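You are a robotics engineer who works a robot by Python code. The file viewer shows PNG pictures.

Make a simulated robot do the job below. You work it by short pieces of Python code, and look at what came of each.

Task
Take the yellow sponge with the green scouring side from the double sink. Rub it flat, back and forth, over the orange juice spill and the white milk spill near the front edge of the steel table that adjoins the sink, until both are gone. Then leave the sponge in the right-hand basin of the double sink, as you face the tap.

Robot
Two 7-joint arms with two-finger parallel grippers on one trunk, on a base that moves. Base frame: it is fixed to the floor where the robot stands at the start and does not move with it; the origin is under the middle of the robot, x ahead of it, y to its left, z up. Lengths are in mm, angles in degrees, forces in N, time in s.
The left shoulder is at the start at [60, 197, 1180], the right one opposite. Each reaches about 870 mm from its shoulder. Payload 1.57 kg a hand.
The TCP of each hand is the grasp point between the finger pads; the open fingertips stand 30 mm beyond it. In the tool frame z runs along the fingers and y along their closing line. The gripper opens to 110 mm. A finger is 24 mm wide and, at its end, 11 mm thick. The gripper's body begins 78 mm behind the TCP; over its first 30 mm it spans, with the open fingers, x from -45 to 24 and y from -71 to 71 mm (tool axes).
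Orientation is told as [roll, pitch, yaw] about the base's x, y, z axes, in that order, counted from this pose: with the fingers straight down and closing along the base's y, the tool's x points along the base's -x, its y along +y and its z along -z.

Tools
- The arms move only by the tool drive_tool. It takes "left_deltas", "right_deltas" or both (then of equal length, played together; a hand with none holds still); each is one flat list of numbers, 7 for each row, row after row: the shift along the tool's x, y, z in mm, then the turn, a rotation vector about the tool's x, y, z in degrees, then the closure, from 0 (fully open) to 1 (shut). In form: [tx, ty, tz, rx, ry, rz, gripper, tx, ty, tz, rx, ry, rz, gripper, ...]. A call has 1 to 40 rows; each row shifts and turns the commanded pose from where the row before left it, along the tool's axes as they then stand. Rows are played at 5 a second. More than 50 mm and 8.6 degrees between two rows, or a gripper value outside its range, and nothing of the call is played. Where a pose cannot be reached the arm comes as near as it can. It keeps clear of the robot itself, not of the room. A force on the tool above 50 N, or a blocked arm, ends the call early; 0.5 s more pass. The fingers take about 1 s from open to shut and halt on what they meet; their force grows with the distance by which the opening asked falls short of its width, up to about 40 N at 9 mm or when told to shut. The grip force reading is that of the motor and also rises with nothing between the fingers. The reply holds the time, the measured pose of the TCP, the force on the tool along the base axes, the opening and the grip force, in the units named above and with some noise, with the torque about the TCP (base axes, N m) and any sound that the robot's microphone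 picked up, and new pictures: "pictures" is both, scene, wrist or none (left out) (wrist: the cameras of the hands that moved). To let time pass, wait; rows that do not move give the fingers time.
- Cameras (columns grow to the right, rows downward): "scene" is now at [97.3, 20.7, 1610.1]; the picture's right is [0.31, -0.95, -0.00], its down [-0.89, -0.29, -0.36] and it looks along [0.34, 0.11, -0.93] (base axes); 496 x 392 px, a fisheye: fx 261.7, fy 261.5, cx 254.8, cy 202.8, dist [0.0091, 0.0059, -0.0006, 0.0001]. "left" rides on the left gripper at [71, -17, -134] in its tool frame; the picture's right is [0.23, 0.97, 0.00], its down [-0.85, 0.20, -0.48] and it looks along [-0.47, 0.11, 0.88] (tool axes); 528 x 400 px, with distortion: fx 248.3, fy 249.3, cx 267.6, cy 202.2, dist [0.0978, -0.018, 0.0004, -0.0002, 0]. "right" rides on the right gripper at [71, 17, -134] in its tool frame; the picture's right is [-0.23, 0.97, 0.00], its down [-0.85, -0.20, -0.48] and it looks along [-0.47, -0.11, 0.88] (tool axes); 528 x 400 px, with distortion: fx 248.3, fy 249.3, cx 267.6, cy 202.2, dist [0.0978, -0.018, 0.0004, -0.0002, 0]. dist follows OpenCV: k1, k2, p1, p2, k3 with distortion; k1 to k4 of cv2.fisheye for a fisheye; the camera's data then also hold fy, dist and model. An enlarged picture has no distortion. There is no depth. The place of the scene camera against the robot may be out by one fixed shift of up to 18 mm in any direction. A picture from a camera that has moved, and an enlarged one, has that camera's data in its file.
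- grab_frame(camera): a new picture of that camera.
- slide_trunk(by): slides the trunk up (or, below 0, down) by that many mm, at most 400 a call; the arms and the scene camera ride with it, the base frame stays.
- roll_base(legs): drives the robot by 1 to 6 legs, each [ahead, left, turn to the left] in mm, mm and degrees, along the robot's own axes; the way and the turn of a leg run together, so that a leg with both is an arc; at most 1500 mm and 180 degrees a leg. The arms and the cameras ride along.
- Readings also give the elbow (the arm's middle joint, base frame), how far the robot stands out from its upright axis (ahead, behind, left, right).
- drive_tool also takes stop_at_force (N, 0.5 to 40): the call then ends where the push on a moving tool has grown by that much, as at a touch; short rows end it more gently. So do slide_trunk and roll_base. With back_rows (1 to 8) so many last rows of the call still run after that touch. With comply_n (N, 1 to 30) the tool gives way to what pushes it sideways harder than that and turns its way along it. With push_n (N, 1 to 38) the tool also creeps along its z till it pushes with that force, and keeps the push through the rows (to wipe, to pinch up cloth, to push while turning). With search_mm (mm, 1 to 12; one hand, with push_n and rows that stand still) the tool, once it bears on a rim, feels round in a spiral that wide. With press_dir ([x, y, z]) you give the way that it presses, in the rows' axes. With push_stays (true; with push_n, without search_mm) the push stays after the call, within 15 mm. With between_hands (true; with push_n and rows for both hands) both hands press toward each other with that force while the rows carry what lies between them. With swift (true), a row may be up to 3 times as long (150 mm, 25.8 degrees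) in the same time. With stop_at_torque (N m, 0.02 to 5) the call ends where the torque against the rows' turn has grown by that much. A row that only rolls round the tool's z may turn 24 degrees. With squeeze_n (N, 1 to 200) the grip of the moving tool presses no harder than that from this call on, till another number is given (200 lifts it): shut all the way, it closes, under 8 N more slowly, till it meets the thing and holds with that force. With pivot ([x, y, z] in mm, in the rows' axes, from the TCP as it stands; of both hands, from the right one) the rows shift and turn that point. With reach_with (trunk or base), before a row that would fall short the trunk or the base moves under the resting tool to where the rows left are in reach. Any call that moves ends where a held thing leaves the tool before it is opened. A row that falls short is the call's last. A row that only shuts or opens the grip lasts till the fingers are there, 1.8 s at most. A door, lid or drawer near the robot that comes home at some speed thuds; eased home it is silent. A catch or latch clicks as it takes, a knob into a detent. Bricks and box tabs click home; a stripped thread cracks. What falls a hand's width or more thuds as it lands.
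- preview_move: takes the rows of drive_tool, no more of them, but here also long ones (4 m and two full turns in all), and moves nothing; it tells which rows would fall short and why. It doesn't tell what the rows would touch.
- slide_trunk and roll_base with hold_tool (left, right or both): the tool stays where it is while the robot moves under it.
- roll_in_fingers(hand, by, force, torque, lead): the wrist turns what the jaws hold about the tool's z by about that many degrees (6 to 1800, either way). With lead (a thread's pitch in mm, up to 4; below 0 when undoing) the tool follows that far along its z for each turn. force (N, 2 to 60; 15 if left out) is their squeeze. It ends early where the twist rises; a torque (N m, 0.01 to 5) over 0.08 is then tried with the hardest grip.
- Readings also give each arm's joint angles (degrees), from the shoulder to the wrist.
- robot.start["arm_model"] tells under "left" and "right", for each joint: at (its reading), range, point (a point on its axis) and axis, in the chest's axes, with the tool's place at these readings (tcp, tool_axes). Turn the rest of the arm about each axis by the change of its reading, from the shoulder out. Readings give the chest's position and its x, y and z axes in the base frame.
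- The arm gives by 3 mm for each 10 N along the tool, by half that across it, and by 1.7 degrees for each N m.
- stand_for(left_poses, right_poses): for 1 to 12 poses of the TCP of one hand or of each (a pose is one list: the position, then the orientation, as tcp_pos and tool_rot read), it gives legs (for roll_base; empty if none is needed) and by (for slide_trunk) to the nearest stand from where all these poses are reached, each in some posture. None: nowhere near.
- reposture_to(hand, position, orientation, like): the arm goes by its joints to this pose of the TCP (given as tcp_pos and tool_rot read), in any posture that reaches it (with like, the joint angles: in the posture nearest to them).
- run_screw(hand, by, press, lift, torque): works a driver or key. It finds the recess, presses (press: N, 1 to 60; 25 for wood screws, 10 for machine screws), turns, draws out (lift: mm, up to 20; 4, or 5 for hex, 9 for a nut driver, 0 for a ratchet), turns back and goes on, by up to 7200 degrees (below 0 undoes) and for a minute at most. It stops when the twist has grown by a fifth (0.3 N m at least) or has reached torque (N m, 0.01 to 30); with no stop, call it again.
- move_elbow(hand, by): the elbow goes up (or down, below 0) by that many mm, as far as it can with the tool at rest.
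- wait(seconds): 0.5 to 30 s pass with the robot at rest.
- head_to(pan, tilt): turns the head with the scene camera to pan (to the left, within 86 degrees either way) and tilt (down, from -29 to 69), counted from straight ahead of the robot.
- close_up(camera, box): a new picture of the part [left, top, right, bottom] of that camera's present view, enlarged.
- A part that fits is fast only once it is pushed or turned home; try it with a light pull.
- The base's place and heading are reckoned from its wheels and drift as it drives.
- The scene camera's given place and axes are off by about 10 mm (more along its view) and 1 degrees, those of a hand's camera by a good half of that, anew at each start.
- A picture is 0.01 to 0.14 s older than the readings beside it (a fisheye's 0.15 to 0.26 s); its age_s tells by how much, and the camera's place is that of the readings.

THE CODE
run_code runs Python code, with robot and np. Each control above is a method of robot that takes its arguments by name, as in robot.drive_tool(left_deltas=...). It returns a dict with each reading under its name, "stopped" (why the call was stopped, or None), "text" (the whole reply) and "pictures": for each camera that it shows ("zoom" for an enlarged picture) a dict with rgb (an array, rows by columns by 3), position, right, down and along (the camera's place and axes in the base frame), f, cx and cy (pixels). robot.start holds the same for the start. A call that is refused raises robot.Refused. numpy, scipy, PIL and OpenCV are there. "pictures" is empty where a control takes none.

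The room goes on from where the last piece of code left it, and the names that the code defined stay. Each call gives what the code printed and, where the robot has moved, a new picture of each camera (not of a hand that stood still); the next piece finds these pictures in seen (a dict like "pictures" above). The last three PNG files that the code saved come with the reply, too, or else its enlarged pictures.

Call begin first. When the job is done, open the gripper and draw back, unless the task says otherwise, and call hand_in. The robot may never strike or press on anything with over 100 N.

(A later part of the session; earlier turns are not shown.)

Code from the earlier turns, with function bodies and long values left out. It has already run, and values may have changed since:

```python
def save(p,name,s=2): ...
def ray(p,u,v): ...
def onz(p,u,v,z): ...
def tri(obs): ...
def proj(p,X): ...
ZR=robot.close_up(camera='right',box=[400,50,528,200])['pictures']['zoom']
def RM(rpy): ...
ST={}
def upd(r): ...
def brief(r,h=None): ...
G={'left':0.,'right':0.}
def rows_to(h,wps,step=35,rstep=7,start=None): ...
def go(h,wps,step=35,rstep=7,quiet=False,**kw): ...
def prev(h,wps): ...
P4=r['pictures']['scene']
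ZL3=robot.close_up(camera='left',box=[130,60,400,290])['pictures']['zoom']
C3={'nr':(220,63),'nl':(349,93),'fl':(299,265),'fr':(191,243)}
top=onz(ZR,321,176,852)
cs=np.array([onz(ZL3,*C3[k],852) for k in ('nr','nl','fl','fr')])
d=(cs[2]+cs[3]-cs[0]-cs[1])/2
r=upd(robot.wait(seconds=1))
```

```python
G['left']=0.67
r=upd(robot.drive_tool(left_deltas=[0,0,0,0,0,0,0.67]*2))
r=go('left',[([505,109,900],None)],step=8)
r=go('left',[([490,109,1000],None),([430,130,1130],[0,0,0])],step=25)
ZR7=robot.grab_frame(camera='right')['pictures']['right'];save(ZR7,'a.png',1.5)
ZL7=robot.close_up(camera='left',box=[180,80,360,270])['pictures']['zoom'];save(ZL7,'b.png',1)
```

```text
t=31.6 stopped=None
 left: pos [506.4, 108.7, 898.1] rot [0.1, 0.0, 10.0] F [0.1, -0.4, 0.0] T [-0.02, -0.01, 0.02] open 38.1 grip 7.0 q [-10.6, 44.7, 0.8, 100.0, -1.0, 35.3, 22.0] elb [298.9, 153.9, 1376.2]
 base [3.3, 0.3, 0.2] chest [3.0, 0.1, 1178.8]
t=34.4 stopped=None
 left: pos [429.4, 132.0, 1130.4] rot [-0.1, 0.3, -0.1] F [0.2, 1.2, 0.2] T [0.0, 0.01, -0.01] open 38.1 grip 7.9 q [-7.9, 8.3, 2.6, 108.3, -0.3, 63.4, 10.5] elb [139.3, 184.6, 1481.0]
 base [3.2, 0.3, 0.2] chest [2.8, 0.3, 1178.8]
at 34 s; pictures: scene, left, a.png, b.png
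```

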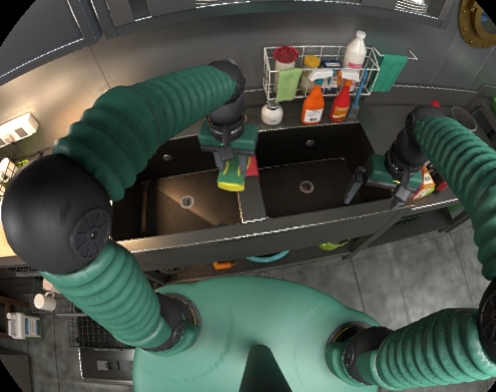

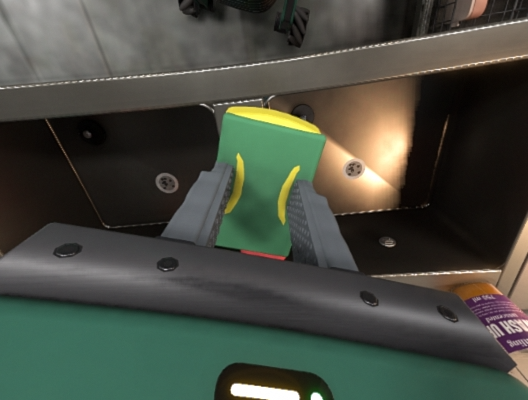

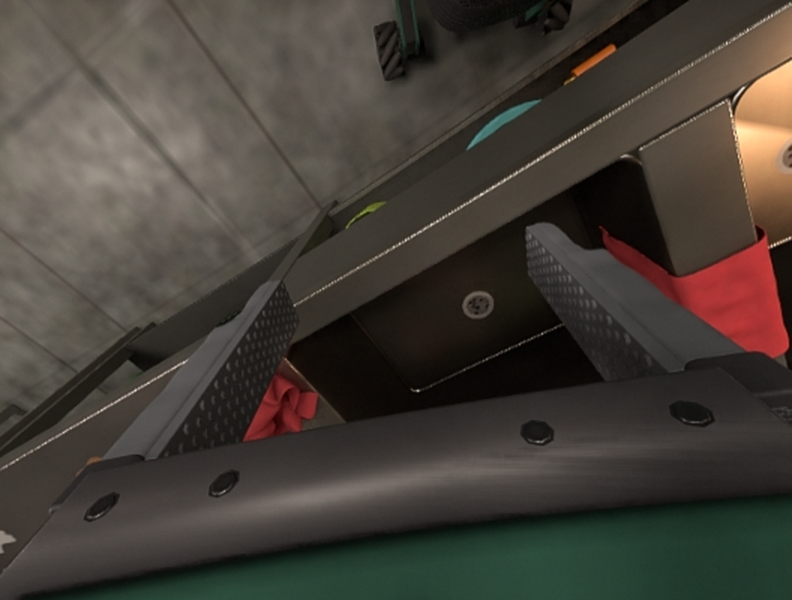

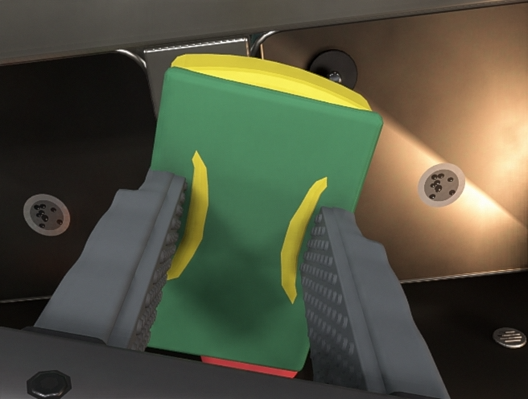

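```python
r=upd(robot.slide_trunk(by=90));brief(r)
r=upd(robot.head_to(pan=-30,tilt=58))
a=np.radians(19);N=np.array([np.cos(a),np.sin(a),0]);T=np.array([np.sin(a),-np.cos(a),0])
d=-50*N+150*T
r=upd(robot.roll_base(legs=[[float(d[0]),float(d[1]),0],[0,0,18.8],[0,-500,0]]));brief(r)
P5=r['pictures']['scene'];save(P5,'a.png',2)
```

```text
t=36.1 stopped=None
 left: pos [429.1, 129.9, 1220.4] rot [-0.1, 0.4, 0.0] F [-0.4, -0.5, 0.2] T [-0.04, 0.01, -0.03] open 38.1 grip 8.0 q [-8.0, 8.4, 2.5, 107.9, -0.3, 63.8, 10.5] elb [137.2, 185.5, 1568.4]
 right: pos [402.6, -205.3, 1223.9] rot [-0.1, 0.1, -0.1] F [-0.4, -0.2, -0.5] T [0.0, 0.05, -0.01] open 110.0 grip 0.0 q [1.3, 2.3, 0.0, 114.6, -0.1, 63.2, -1.2] elb [107.2, -197.2, 1576.3]
 base [3.2, 0.3, 0.2] chest [2.7, -0.3, 1267.6]
t=42.7 stopped=None
 left: pos [526.3, -360.8, 1219.1] rot [-0.7, 0.1, 18.6] F [-0.6, -0.2, -0.3] T [0.02, 0.03, -0.01] open 38.1 grip 7.0 q [-8.0, 8.2, 2.5, 108.1, -0.3, 63.7, 10.5] elb [236.4, -409.2, 1570.3]
 right: pos [606.8, -688.0, 1225.5] rot [-0.4, 0.1, 18.6] F [-0.2, 0.0, -0.6] T [0.02, -0.02, -0.04] open 110.0 grip 0.0 q [1.2, 2.1, 0.0, 114.7, 0.0, 63.2, -1.3] elb [329.2, -782.4, 1576.9]
 base [160.1, -629.6, 18.4] chest [162.8, -619.5, 1266.8]
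at 43 s; pictures: scene, right, left, a.png
```

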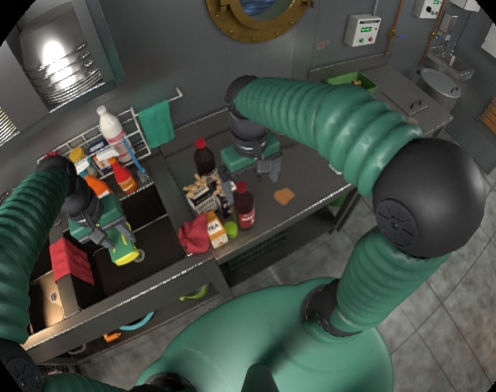

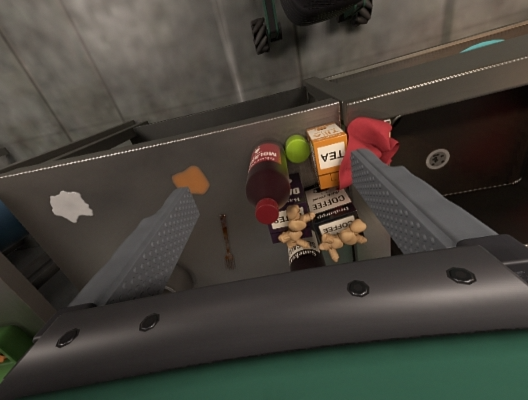

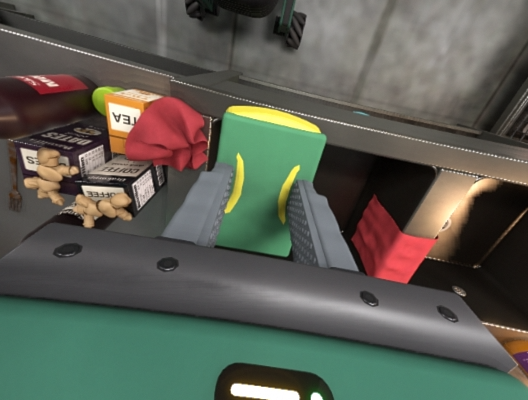

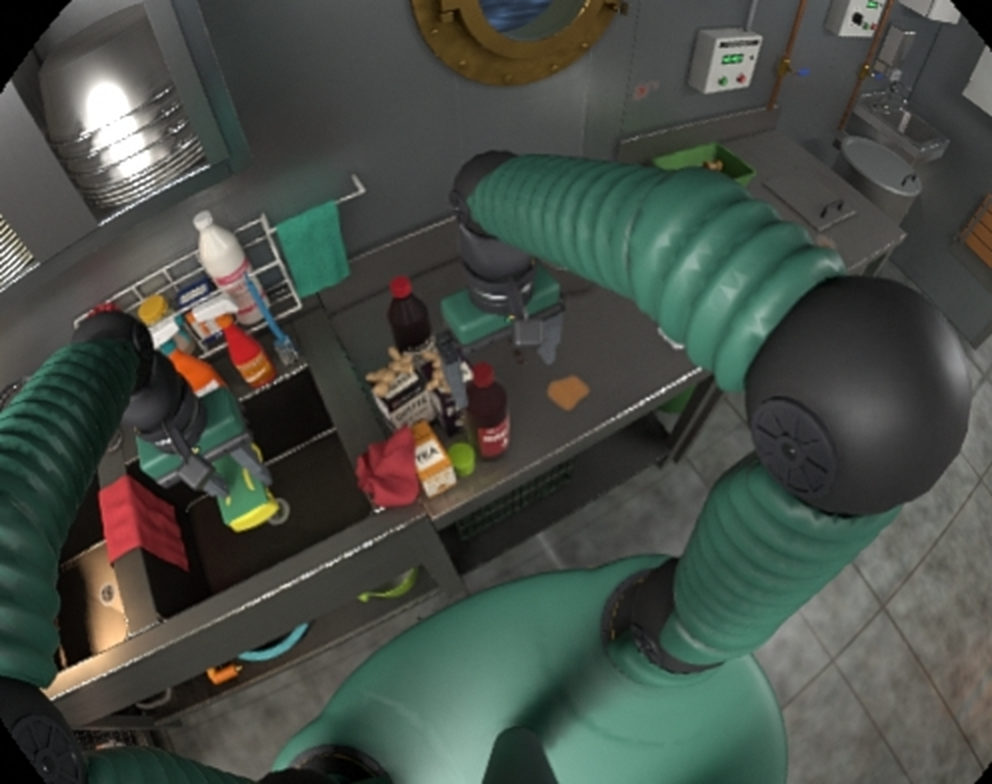

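```python
PR5=seen['right'];PL5=seen['left']
def nt(X): X=np.array(X);return np.array([X@N,X@T,X[2]]).round(1)
def W(n,t,z): return (n*N+t*T+np.array([0,0,z])).tolist()
x,e=tri([(PR5,266,212),(P5,483/2,372/2),(P4,713/2,566/2)]);print('cap',nt(x),e)
x,e=tri([(PR5,191,181),(P5,568/2,392/2),(P4,728/2,606/2)]);print('orange',nt(x),e)
for n,(u,v) in dict(orange=(191,181),white=(70,206),edge1=(5,176),edge2=(330,104),smear1=(223,216),smear2=(231,268),drain=(437,158)).items(): print(n,nt(onz(PR5,u,v,850)))
print(nt(ST['left_tcp_pos']),nt(ST['right_tcp_pos']),nt(ST['robot x, y, heading']))
Z5=robot.close_up(camera='right',box=[30,100,330,290])['pictures']['zoom']
```

```text
cap [ 463.5  877.7 1080.7] [19.9, 4.9, 15.7]
orange [ 477.5 1060.6  857.9] [22.4, 13.2, 14.2]
orange [ 457.7 1053.6  850. ]
white [ 455.6 1338.2  850. ]
edge1 [ 363.1 1418.   850. ]
edge2 [370.8 735.9 850. ]
smear1 [ 560.8 1013.8  850. ]
smear2 [ 722.8 1044.3  850. ]
drain [528.4 539.  850. ]
[ 380.2  512.5 1219.1] [ 349.7  848.1 1225.5] [-53.6 647.4  18.4]
at 43 s; pictures: 050_zoom.png
```

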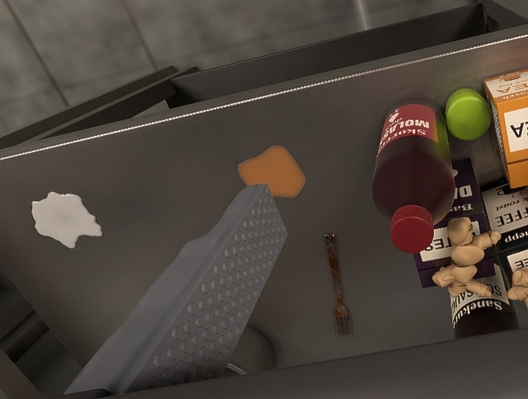

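```python
r=upd(robot.head_to(pan=0,tilt=60))
r=upd(robot.roll_base(legs=[[0,-400,0]]));brief(r)
PR6=robot.grab_frame(camera='right')['pictures']['right'];PL6=robot.grab_frame(camera='left')['pictures']['left'];P6=r['pictures']['scene']
r=upd(robot.roll_base(legs=[[0,-320,0]]));brief(r)
print(nt(ST['left_tcp_pos']),nt(ST['right_tcp_pos']),nt(ST['robot x, y, heading']))
save(PL6,'a.png',1.5);save(PR6,'b.png',1.5);save(r['pictures']['scene'],'c.png',2)
```

```text
t=46.4 stopped=None
 left: pos [658.2, -754.7, 1219.7] rot [-0.1, 0.2, 18.6] F [0.4, -0.8, -0.2] T [0.02, -0.03, 0.0] open 38.1 grip 7.8 q [-7.6, 8.2, 2.2, 108.2, -0.1, 63.6, 9.9] elb [364.1, -793.2, 1571.5]
 right: pos [739.9, -1080.2, 1223.9] rot [0.0, 0.1, 18.8] F [0.0, -0.2, 0.5] T [0.05, 0.02, 0.01] open 110.0 grip 0.0 q [0.9, 2.0, 0.3, 114.7, -0.2, 63.3, -0.5] elb [454.1, -1168.2, 1578.1]
 base [291.3, -1011.4, 18.6] chest [296.6, -1018.0, 1267.0]
t=49.2 stopped=None
 left: pos [767.5, -1071.3, 1222.5] rot [0.3, 0.1, 18.3] F [0.3, -1.6, 0.4] T [0.09, 0.05, -0.01] open 38.1 grip 7.7 q [-8.0, 8.3, 2.5, 108.0, -0.3, 63.7, 10.5] elb [469.0, -1101.2, 1569.8]
 right: pos [846.6, -1397.6, 1223.0] rot [0.4, 0.1, 18.3] F [0.3, -0.2, -0.2] T [0.11, 0.03, 0.03] open 110.0 grip 0.1 q [1.2, 2.1, 0.0, 114.8, -0.1, 63.2, -1.2] elb [561.2, -1474.7, 1578.2]
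 base [399.8, -1324.6, 18.1] chest [403.2, -1329.6, 1267.3]
[ 376.9 1262.8 1222.5] [ 345.5 1597.1 1223. ] [ -53.2 1382.6   18.1]
at 49 s; pictures: scene, right, left, a.png, b.png, c.png
```

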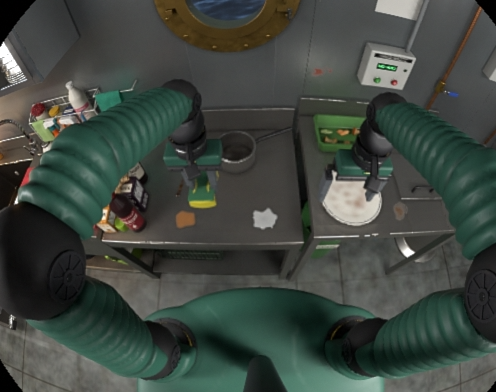

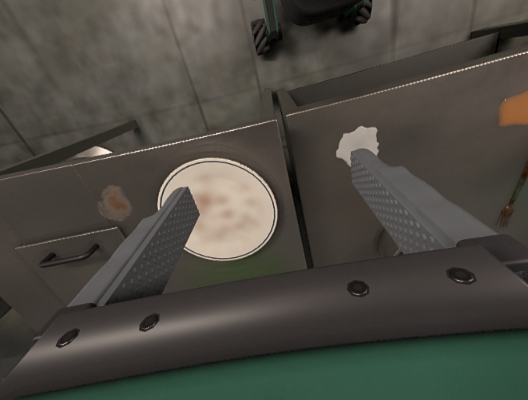

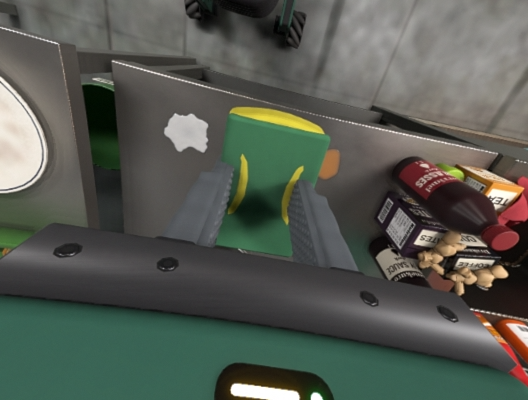

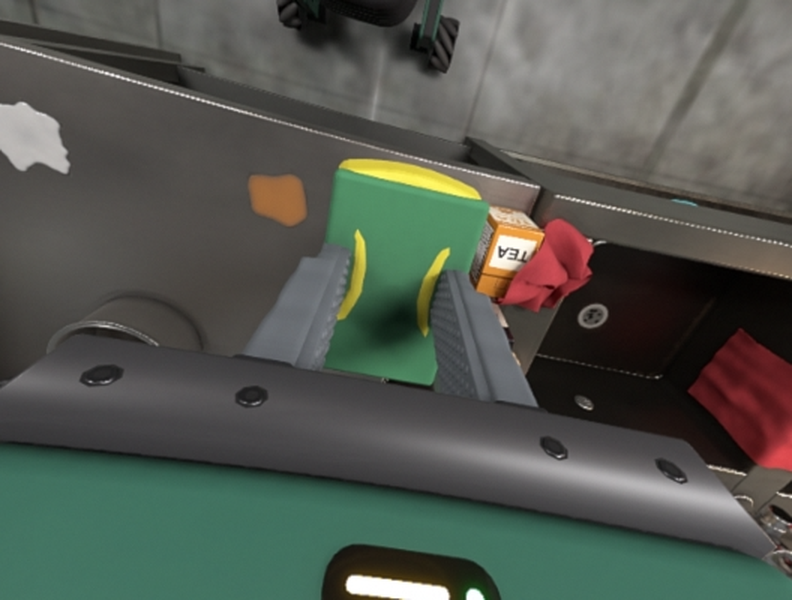

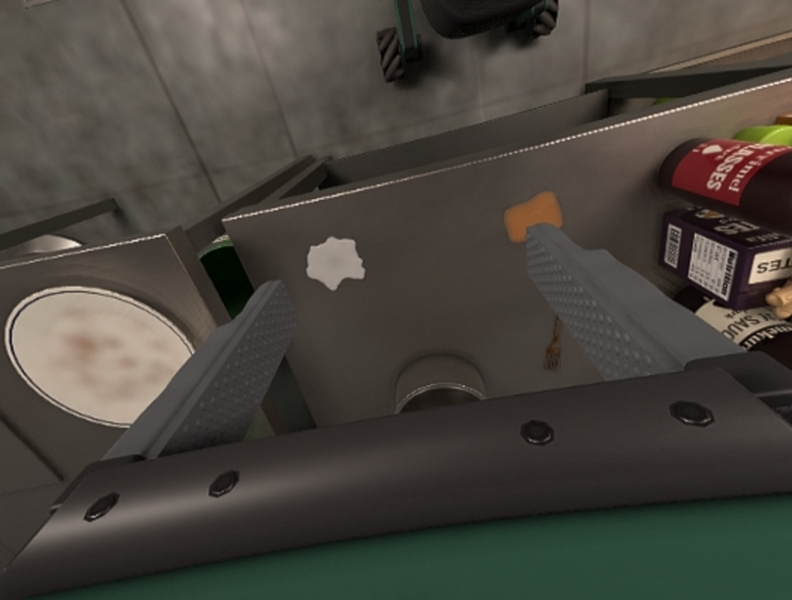

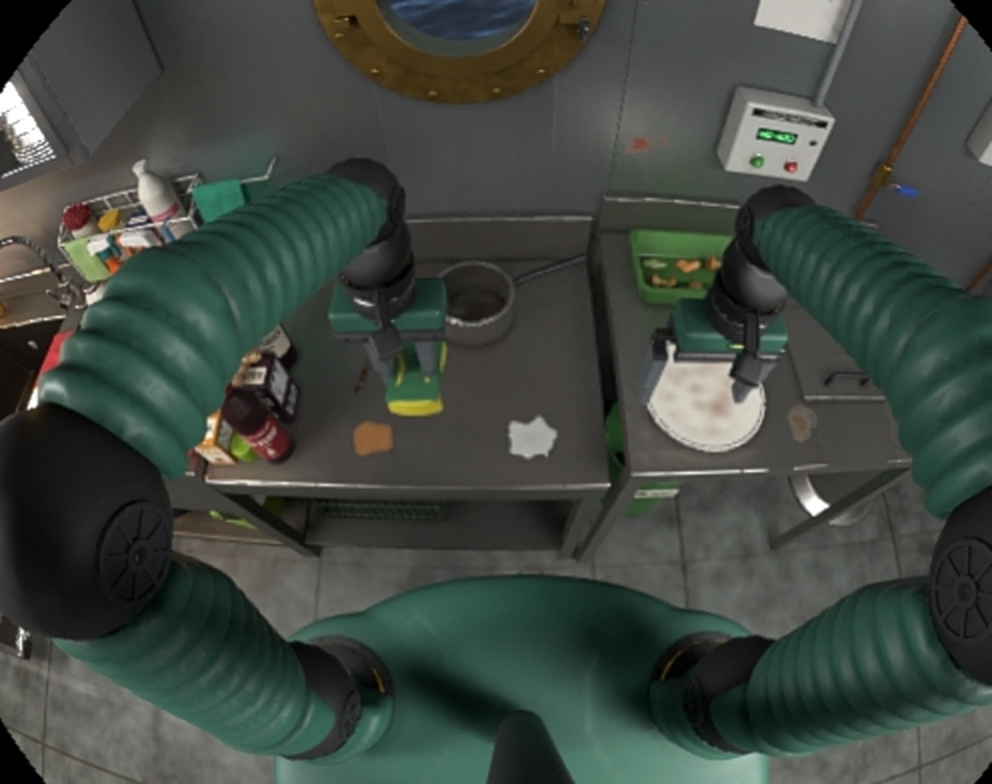

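```python
r=upd(robot.wait(seconds=1))
r=go('left',[(W(400,1200,1150),[0,0,19])])
PR7=robot.grab_frame(camera='right')['pictures']['right'];PL7=robot.grab_frame(camera='left')['pictures']['left']
ZS7=robot.close_up(camera='scene',box=[100,130,320,290])['pictures']['zoom']
save(PR7,'a.png',2);save(PL7,'b.png',2);save(ZS7,'c.png',2)
```

```text
t=51.9 stopped=None
 left: pos [769.3, -1008.6, 1150.4] rot [0.4, 0.0, 18.8] F [-0.1, 0.4, -0.3] T [0.02, -0.01, 0.03] open 38.1 grip 7.6 q [-3.1, 16.4, -0.4, 111.2, -0.2, 52.3, 3.3] elb [512.7, -1080.9, 1557.4]
 base [399.9, -1324.6, 18.1] chest [399.7, -1319.5, 1268.1]
at 52 s; pictures: scene, right, left, a.png, b.png, c.png
```

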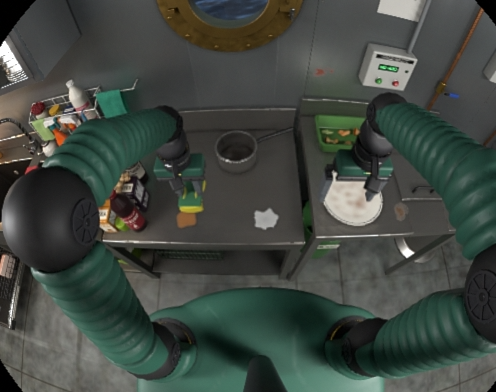

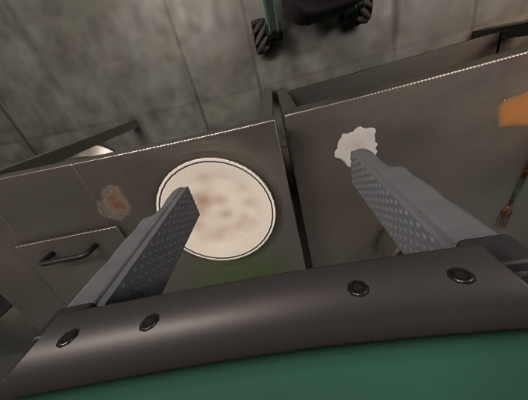

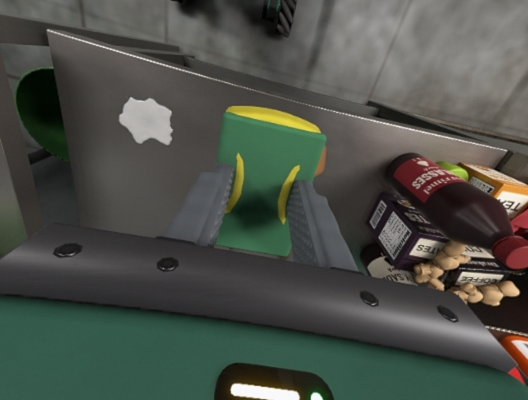

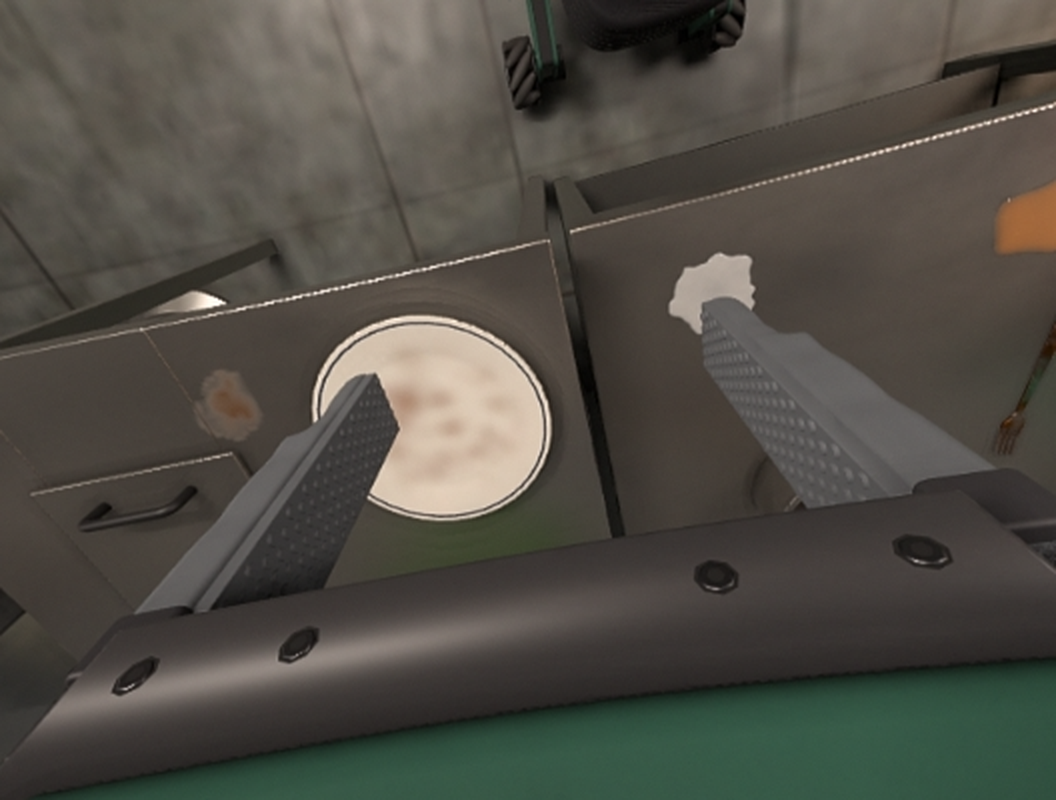

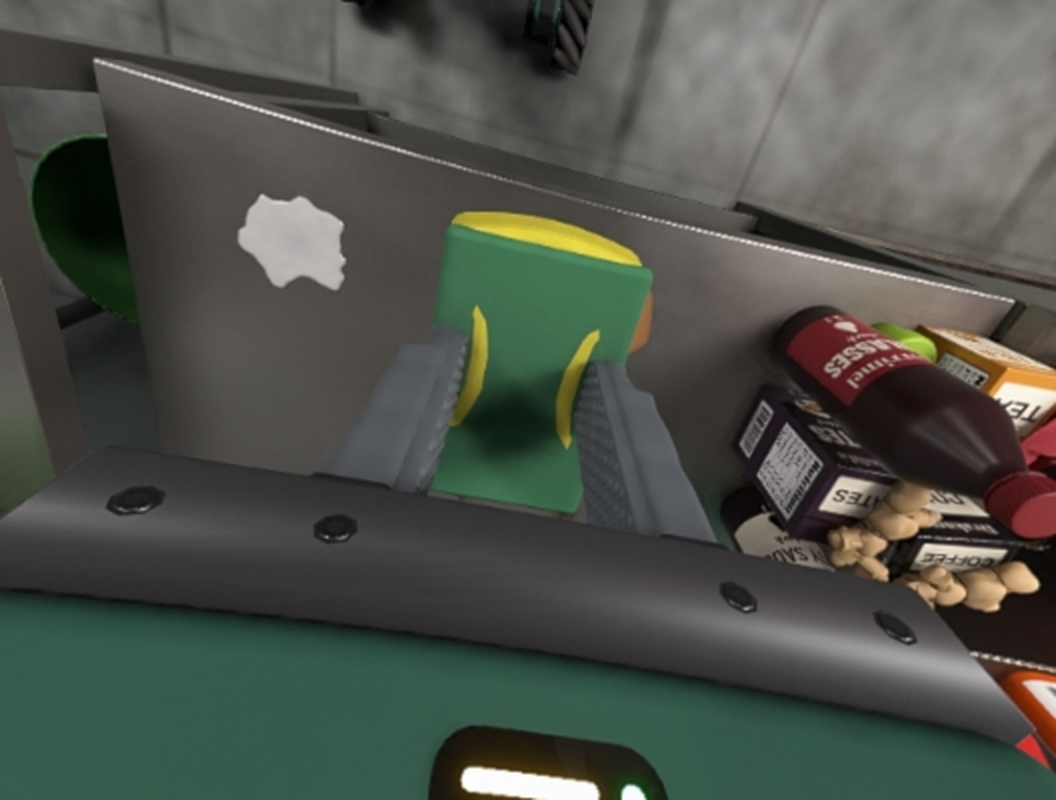

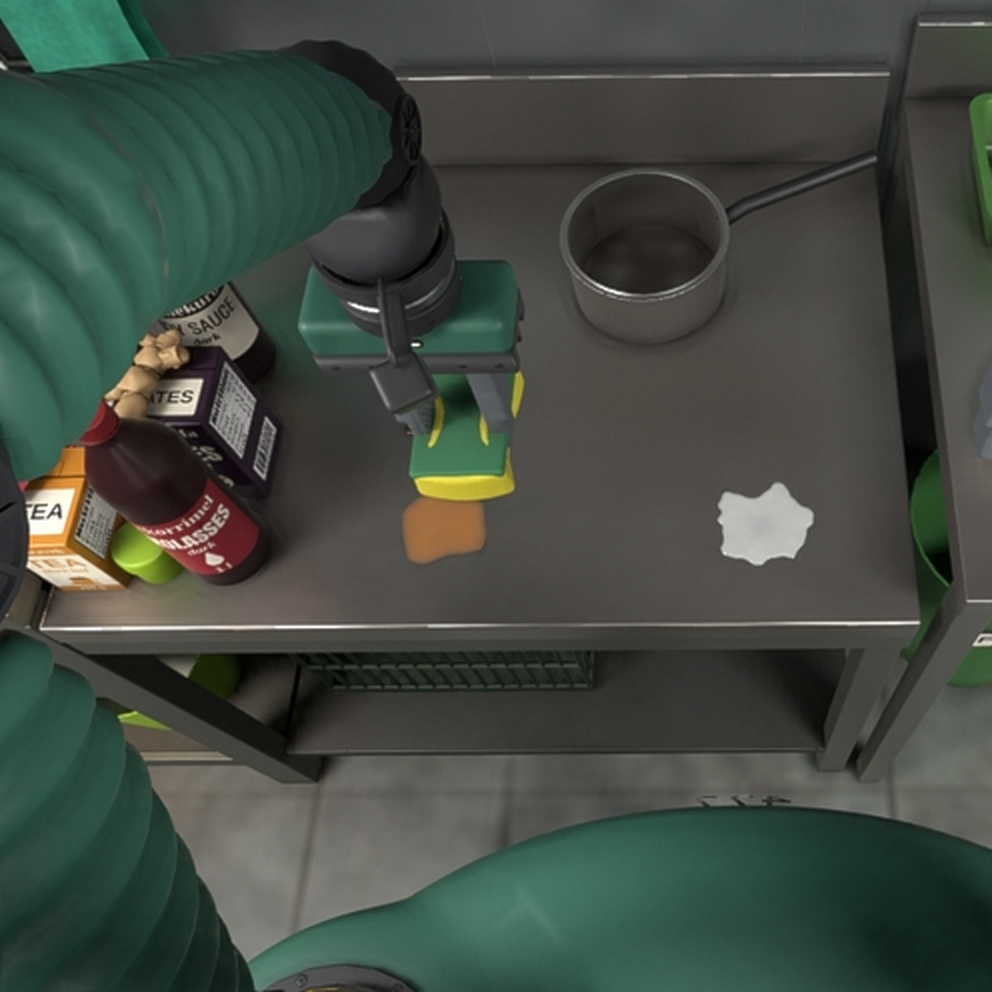

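```python
x,e=tri([(PR7,570/2,231/2),(PL7,95/2,60/2)]);print('corner',nt(x),e)
x,e=tri([(PR7,570/2,231/2),(PL7,95/2,60/2),(ZS7,918/2,623/2)]);print('corner3',nt(x),e)
x,e=tri([(PR7,750/2,255/2),(PL7,344/2,222/2)]);print('milk pt',nt(x),e)
x,e=tri([(PL7,1030/2,505/2),(ZS7,92/2,420/2)]);print('cap',nt(x),e)
for z in (830,850):
  print('z',z)
  for n,(p,u,v) in dict(corner=(PL7,95,60),edgeL=(PL7,1012,302),m1=(PL7,238,238),m2=(PL7,342,289),m3=(PL7,262,195),m4=(PL7,278,288),orangeL=(PL7,653,310),bottleR=(PL7,772,345),box=(PL7,765,387),
     s_m1=(ZS7,814,520),s_m2=(ZS7,720,492),s_o1=(ZS7,402,520),s_o2=(ZS7,486,520),s_o3=(ZS7,420,563),s_o4=(ZS7,440,495),s_corner=(ZS7,918,623),s_bottle=(ZS7,270,540),s_box=(ZS7,268,497),fork=(PR7,1008,452)).items(): print('  ',n,nt(onz(p,u/2,v/2,z)))
```

```text
corner [ 373.3 1558.4  787.5] [2.1, 2.1]
corner3 [ 380.5 1557.6  809.2] [9.0, 16.0, 22.7]
milk pt [ 445.7 1372.5  789.5] [2.9, 2.9]
cap [ 445.2  943.  1085.8] [11.2, 11.2]
z 830
   corner [ 367.4 1528.9  830. ]
   edgeL [374.1 773.6 830. ]
   m1 [ 468.1 1444.2  830. ]
   m2 [ 491.6 1359.5  830. ]
   m3 [ 428.6 1423.5  830. ]
   m4 [ 504.1 1413.8  830. ]
   orangeL [ 445.9 1076.7  830. ]
   bottleR [454.6 954.6 830. ]
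   box [497.6 941.1 830. ]
   s_m1 [ 500.  1475.1  830. ]
   s_m2 [ 531.3 1386.   830. ]
   s_o1 [ 504.7 1083.   830. ]
   s_o2 [ 503.7 1162.9  830. ]
   s_o3 [ 459.8 1106.   830. ]
   s_o4 [ 531.2 1115.8  830. ]
   s_corner [ 395.4 1562.9  830. ]
   s_bottle [485.1 961.6 830. ]
   s_box [531.  950.3 830. ]
   fork [ 748.2 1108.1  830. ]
z 850
   corner [ 365.6 1515.3  850. ]
   edgeL [372.  793.3 850. ]
   m1 [ 461.9 1434.3  850. ]
   m2 [ 484.3 1353.3  850. ]
   m3 [ 424.1 1414.5  850. ]
   m4 [ 496.3 1405.3  850. ]
   orangeL [ 440.7 1083.   850. ]
   bottleR [449.  966.3 850. ]
   box [490.1 953.3 850. ]
   s_m1 [ 490.1 1473.   850. ]
   s_m2 [ 520.6 1385.9  850. ]
   s_o1 [ 494.6 1089.7  850. ]
   s_o2 [ 493.7 1167.9  850. ]
   s_o3 [ 450.7 1112.3  850. ]
   s_o4 [ 520.5 1121.8  850. ]
   s_corner [ 387.8 1558.8  850. ]
   s_bottle [475.5 971.1 850. ]
   s_box [520.3 960.1 850. ]
   fork [ 730.3 1125.7  850. ]
at 52 s; pictures: none, as the robot has not moved
```

```python
r=go('left',[(W(460,1260,1150),[0,0,19])],quiet=True)
r=upd(robot.slide_trunk(by=-130));brief(r)
PL8=robot.grab_frame(camera='left')['pictures']['left']
r=go('left',[(W(465,1260,915),[0,0,19])],step=20,stop_at_force=4)
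PL9=robot.grab_frame(camera='left')['pictures']['left']
save(PL8,'a.png',2);save(PL9,'b.png',2)
```

```text
t=55.2 stopped=None
 left: pos [845.1, -1040.3, 1020.9] rot [-0.2, 0.0, 18.9] F [-0.1, 0.3, -0.3] T [-0.01, -0.03, -0.01] open 38.1 grip 7.7 q [-8.3, 27.6, 0.9, 94.4, -0.2, 57.8, 9.8] elb [564.4, -1086.4, 1399.9]
 right: pos [843.0, -1389.9, 1094.5] rot [0.1, 0.1, 18.4] F [0.3, -0.2, -0.8] T [-0.01, -0.01, 0.02] open 110.0 grip 0.0 q [0.6, 2.2, -0.8, 115.1, 0.0, 62.7, -1.4] elb [561.0, -1476.4, 1451.4]
 base [399.9, -1324.5, 18.1] chest [399.4, -1321.0, 1139.9]
t=59.8 stopped=None
 left: pos [851.5, -1040.8, 912.5] rot [-0.2, 0.1, 18.9] F [-0.2, -0.9, -0.2] T [-0.03, -0.01, -0.03] open 38.1 grip 7.6 q [-8.6, 39.2, 0.8, 97.5, -0.4, 43.1, 10.0] elb [611.9, -1075.4, 1359.7]
 base [399.8, -1324.6, 18.1] chest [399.9, -1320.9, 1139.9]
at 60 s; pictures: scene, right, left, a.png, b.png
```

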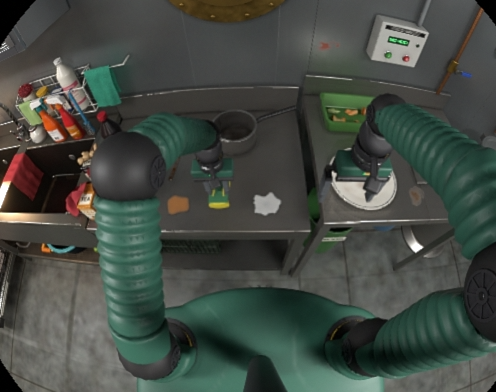

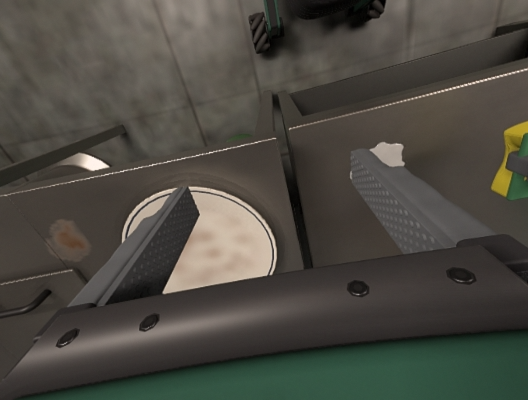

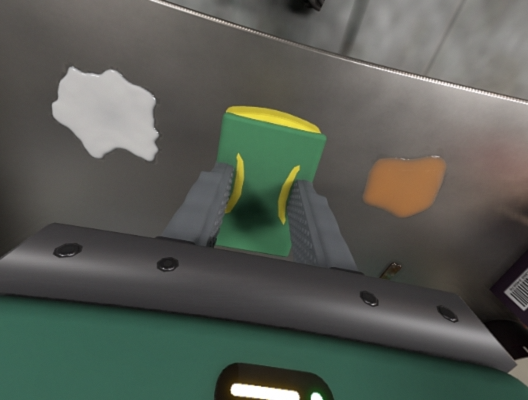

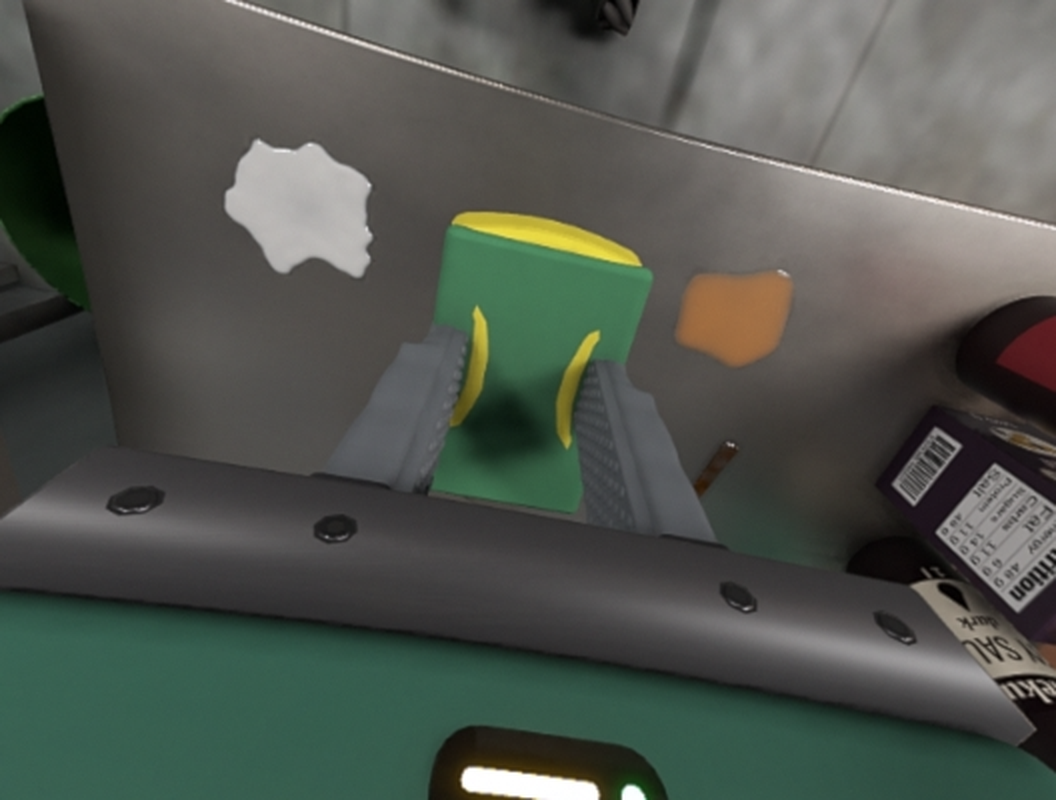

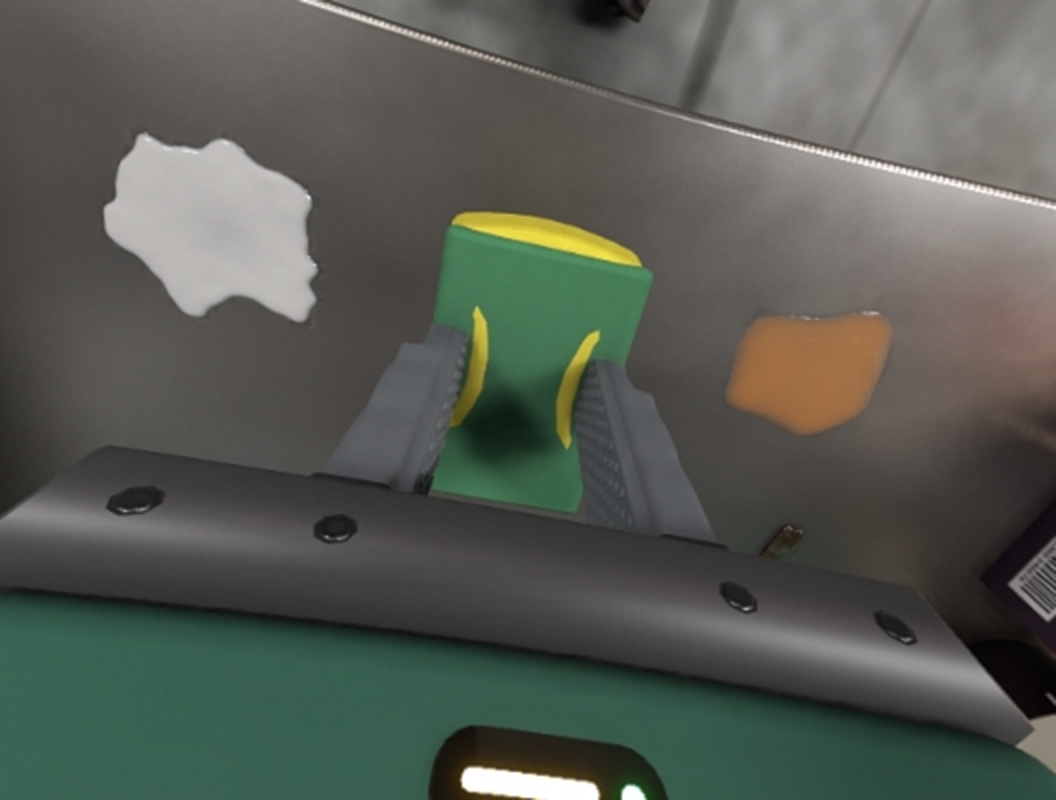

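```python
for a_,b_ in [((257,140),(142,133)),((362,277),(305,322)),((786,272),(885,316)),((732,444),(792,527))]:
    x,e=tri([(PL8,a_[0]/2,a_[1]/2),(PL9,b_[0]/2,b_[1]/2)]);print(nt(x),e)
r=go('left',[(W(465,1260,825),[0,0,19])],step=3,stop_at_force=2.0)
r=upd(robot.wait(seconds=0.7));brief(r,'left');print(nt(ST['left_tcp_pos']))
```

```text
[ 440.7 1444.6  782.9] [0.3, 0.3]
[ 508.6 1373.8  792.9] [0.4, 0.4]
[ 439.9 1076.5  783.7] [1.2, 1.2]
[ 589.6 1049.3  777.1] [1.6, 1.6]
t=66.3 stopped=None
 left: pos [850.9, -1039.4, 825.2] rot [0.3, 0.1, 19.2] F [0.5, 0.5, 0.1] T [0.03, -0.02, -0.01] open 38.1 grip 6.7 q [-8.9, 50.6, 0.3, 96.1, -0.6, 33.4, 10.4] elb [652.9, -1073.3, 1312.3]
 base [399.9, -1324.5, 18.1] chest [399.7, -1321.0, 1139.9]
t=67.0 stopped=None
 left: pos [850.8, -1039.3, 825.0] rot [0.3, 0.1, 19.2] F [-0.9, -0.3, 0.5] T [0.0, 0.02, 0.04] open 38.1 grip 8.0 q [-8.8, 50.6, 0.3, 96.1, -0.6, 33.4, 10.4] elb [652.9, -1073.3, 1312.3]
 base [399.8, -1324.6, 18.1] chest [399.7, -1321.0, 1139.9]
[ 466.1 1259.7  825. ]
at 67 s; pictures: scene, left
```

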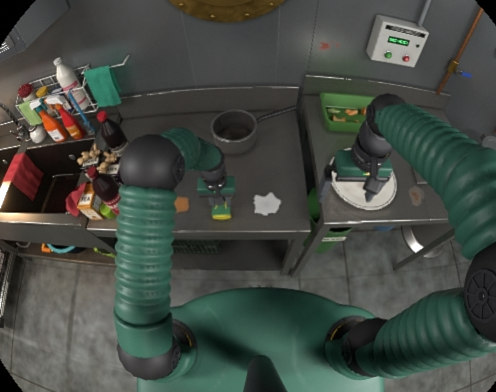

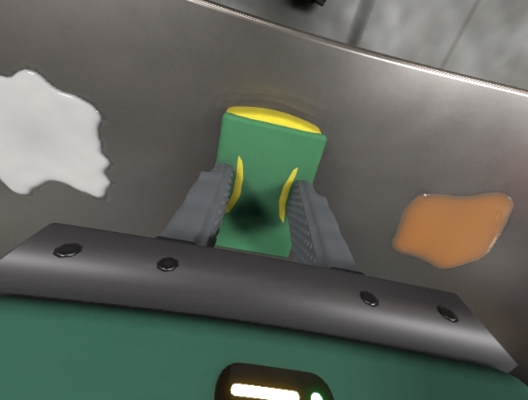

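```python
for i in range(9):
    r=upd(robot.drive_tool(left_deltas=[0,0,1,0,0,0,G['left']]+[0,0,0,0,0,0,G['left']]*4))
    print(i,r['left_tcp_pos'],r['left_contact_force'],r['left_ft_torque'],r['left_opening'],r['left_grip_force'])
    if r['left_contact_force'][2]>6: break
Za=robot.close_up(camera='right',box=[440,100,528,220])['pictures']['zoom']
Zb=robot.close_up(camera='scene',box=[195,180,250,235])['pictures']['zoom']
```

```text
0 [850.8, -1039.6, 824.7] [0.4, 0.8, 0.4] [0.01, -0.01, -0.02] 38.1 7.5
1 [849.1, -1038.3, 824.9] [0.4, 0.1, 0.6] [-0.02, 0.0, 0.0] 38.1 7.6
2 [850.0, -1039.7, 824.6] [0.4, 0.6, 1.7] [-0.02, -0.02, -0.02] 38.4 7.8
3 [849.0, -1038.7, 823.6] [-0.2, -0.6, 1.5] [0.0, -0.01, 0.04] 38.4 7.6
4 [848.8, -1039.2, 822.8] [0.2, 0.7, 2.6] [0.01, -0.01, -0.01] 38.4 7.6
5 [849.0, -1039.9, 821.1] [-0.2, -0.3, 4.0] [0.0, 0.01, -0.03] 38.5 8.1
6 [849.0, -1039.8, 820.6] [0.6, 0.5, 3.2] [0.02, 0.01, 0.02] 38.5 8.2
7 [849.3, -1038.9, 819.3] [0.0, -0.5, 4.9] [0.01, -0.01, 0.0] 38.5 8.8
8 [849.4, -1039.2, 819.0] [-0.3, 0.1, 5.2] [0.01, -0.01, 0.02] 38.5 8.5
at 77 s; pictures: scene, left, 081_zoom.png, 082_zoom.png
```

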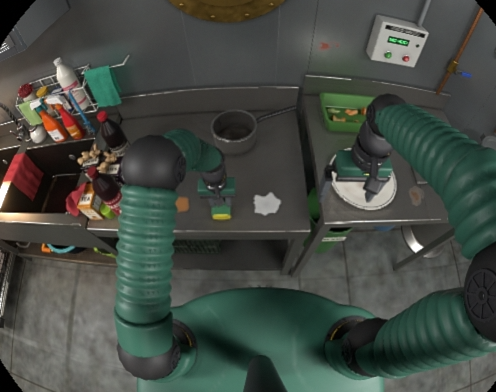

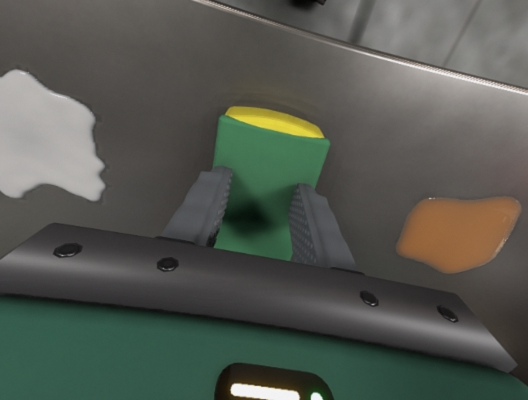

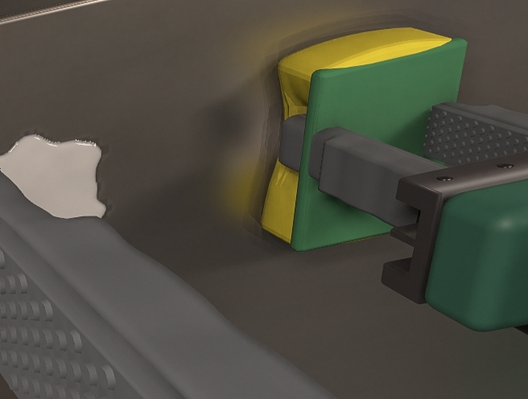

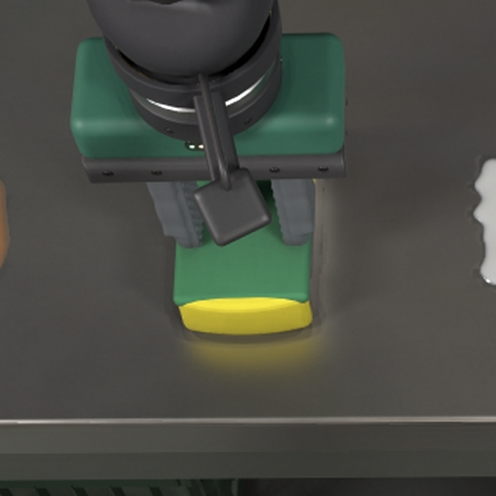

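```python
ZT=785
O=[(757,316),(885,314),(892,330),(862,415),(805,435),(727,400),(735,355)]
M=[(142,133),(222,139),(308,196),(317,270),(305,322),(197,316),(105,212)]
print(np.array([nt(onz(PL9,u/2,v/2,ZT)) for u,v in O]))
print(np.array([nt(onz(PL9,u/2,v/2,ZT)) for u,v in M]))
for n,(p,u,v) in dict(e1=(PL9,310,2),e2=(PL9,1050,205),fork=(PL9,792,527),box=(PL9,982,578),box2=(PL8,935,406),bottle=(PL8,957,365),redge=(PL8,60,170),redge2=(PL8,115,430)).items(): print(n,nt(onz(p,u/2,v/2,ZT)))
x,e=tri([(PR7,548/2,240/2),(seen['right'] if 'right' in seen else robot.grab_frame(camera='right')['pictures']['right'],273,139)]);print('next table corner',nt(x),e)
```

```text
[[ 454.5 1140.9  785. ]
 [ 439.9 1078.2  785. ]
 [ 447.1 1070.   785. ]
 [ 497.3 1057.5  785. ]
 [ 517.2 1081.7  785. ]
 [ 505.2 1135.5  785. ]
 [ 477.8 1142.7  785. ]]
[[ 440.7 1443.2  785. ]
 [ 434.2 1410.8  785. ]
 [ 448.4 1374.9  785. ]
 [ 482.7 1370.8  785. ]
 [ 512.5 1376.6  785. ]
 [ 522.3 1429.9  785. ]
 [ 479.2 1464.4  785. ]]
e1 [ 376.5 1372.7  785. ]
e2 [ 378.9 1037.5  785. ]
fork [ 585.1 1056.8  785. ]
box [595.  919.3 785. ]
box2 [513.1 914.9 785. ]
bottle [477.7 920.7 785. ]
redge [ 489.4 1561.5  785. ]
redge2 [ 687.7 1561.3  785. ]
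next table corner [ 359.3 1583.7  890.2] [1.9, 1.9]
at 77 s; pictures: none, as the robot has not moved
```

```python
def rub(pts,step=15,push=5,**kw):
    z=ST['left_tcp_pos'][2]
    rows=rows_to('left',[(W(n,t,z),[0,0,19]) for n,t in pts],step=step)
    # keep rows in the table plane
    for i in range(0,len(rows),280):
        r=upd(robot.drive_tool(left_deltas=rows[i:i+280],push_n=push,**kw))
        print(r['time'],r['stopped'],nt(r['left_tcp_pos']),r['left_tool_rot'],r['left_contact_force'],r['left_ft_torque'],r['left_opening'],r['left_grip_force'])
        if r['stopped']: break
    return r
r=rub([(478,1180),(478,1045),(478,1200)])
print(r['text'])
Zb=robot.close_up(camera='left',box=[150,60,528,300])['pictures']['zoom']
```

```text
82.8 None [ 477.8 1198.7  821. ] [0.5, 0.1, 19.3] [-0.7, 1.6, 4.2] [0.07, 0.02, 0.03] 38.5 8.7
time: 82.8
left_tcp_pos: [842.0, -977.8, 821.0]
left_tool_rot: [0.5, 0.1, 19.3]
left_contact_force: [-0.7, 1.6, 4.2]
left_ft_torque: [0.07, 0.02, 0.03]
left_opening: 38.5
left_grip_force: 8.7
left_joint angles: [-1.3, 52.3, 0.5, 94.0, -1.3, 33.8, 3.5]
left_elbow: [650.6, -1036.3, 1302.3]
right_tcp_pos: [841.8, -1389.8, 1093.9]
right_tool_rot: [0.1, 0.1, 18.4]
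right_contact_force: [-0.1, 0.3, -0.2]
right_ft_torque: [-0.02, 0.0, 0.05]
right_opening: 110.0
right_grip_force: 0.0
right_joint angles: [0.7, 2.2, -0.8, 115.2, 0.0, 62.6, -1.4]
right_elbow: [560.1, -1473.9, 1449.3]
left joints allow a turn about the tool's z of: [220.0, -180.0]
trunk travel left (down, up): [-633.0, 357.0]
robot x, y, heading: [399.9, -1324.6, 18.1]
stands out: [576.0, 331.0, 303.0, 308.0]
chest position: [399.2, -1321.1, 1139.9]
chest axes: [[0.9488, 0.3159, -0.0017], [-0.3159, 0.9488, 0.0002], [0.0017, 0.0003, 1.0]]
head pan, tilt: [-0.1, 60.0]
at 83 s; pictures: scene, left, 085_zoom.png
```

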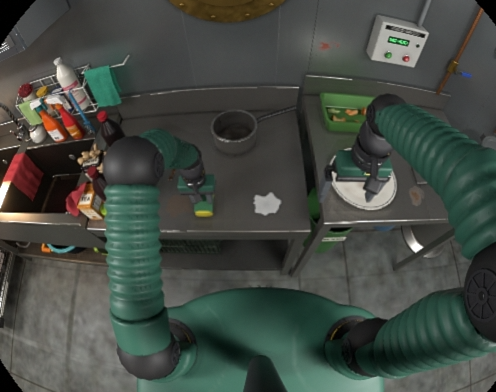

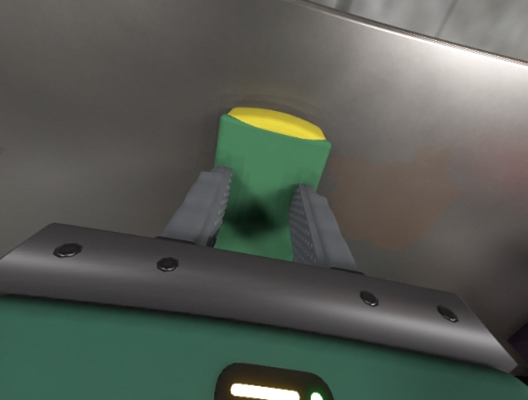

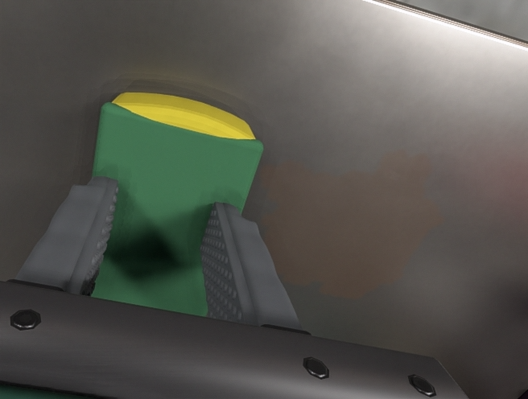

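```python
r=rub([(478,1035),(478,1195),(458,1195),(458,1035),(458,1195)],step=18)
r=rub([(498,1195),(498,1035),(498,1195),(478,1195),(478,1035),(478,1240)],step=19)
Zb=robot.close_up(camera='left',box=[250,60,528,300])['pictures']['zoom']
```

```text
91.0 None [ 458.6 1194.2  820.3] [-0.3, 0.0, 18.6] [0.4, 1.8, 4.3] [0.06, 0.04, 0.0] 38.5 8.0
99.5 None [ 477.2 1184.6  820.8] [-0.1, -0.3, 19.0] [0.2, 2.1, 4.3] [0.04, 0.03, -0.01] 38.5 8.1
100.6 None [ 478.4 1239.   820.6] [-0.1, -0.3, 19.0] [-0.6, 1.7, 4.2] [0.12, 0.03, -0.03] 38.5 7.4
at 101 s; pictures: scene, left, 090_zoom.png
```

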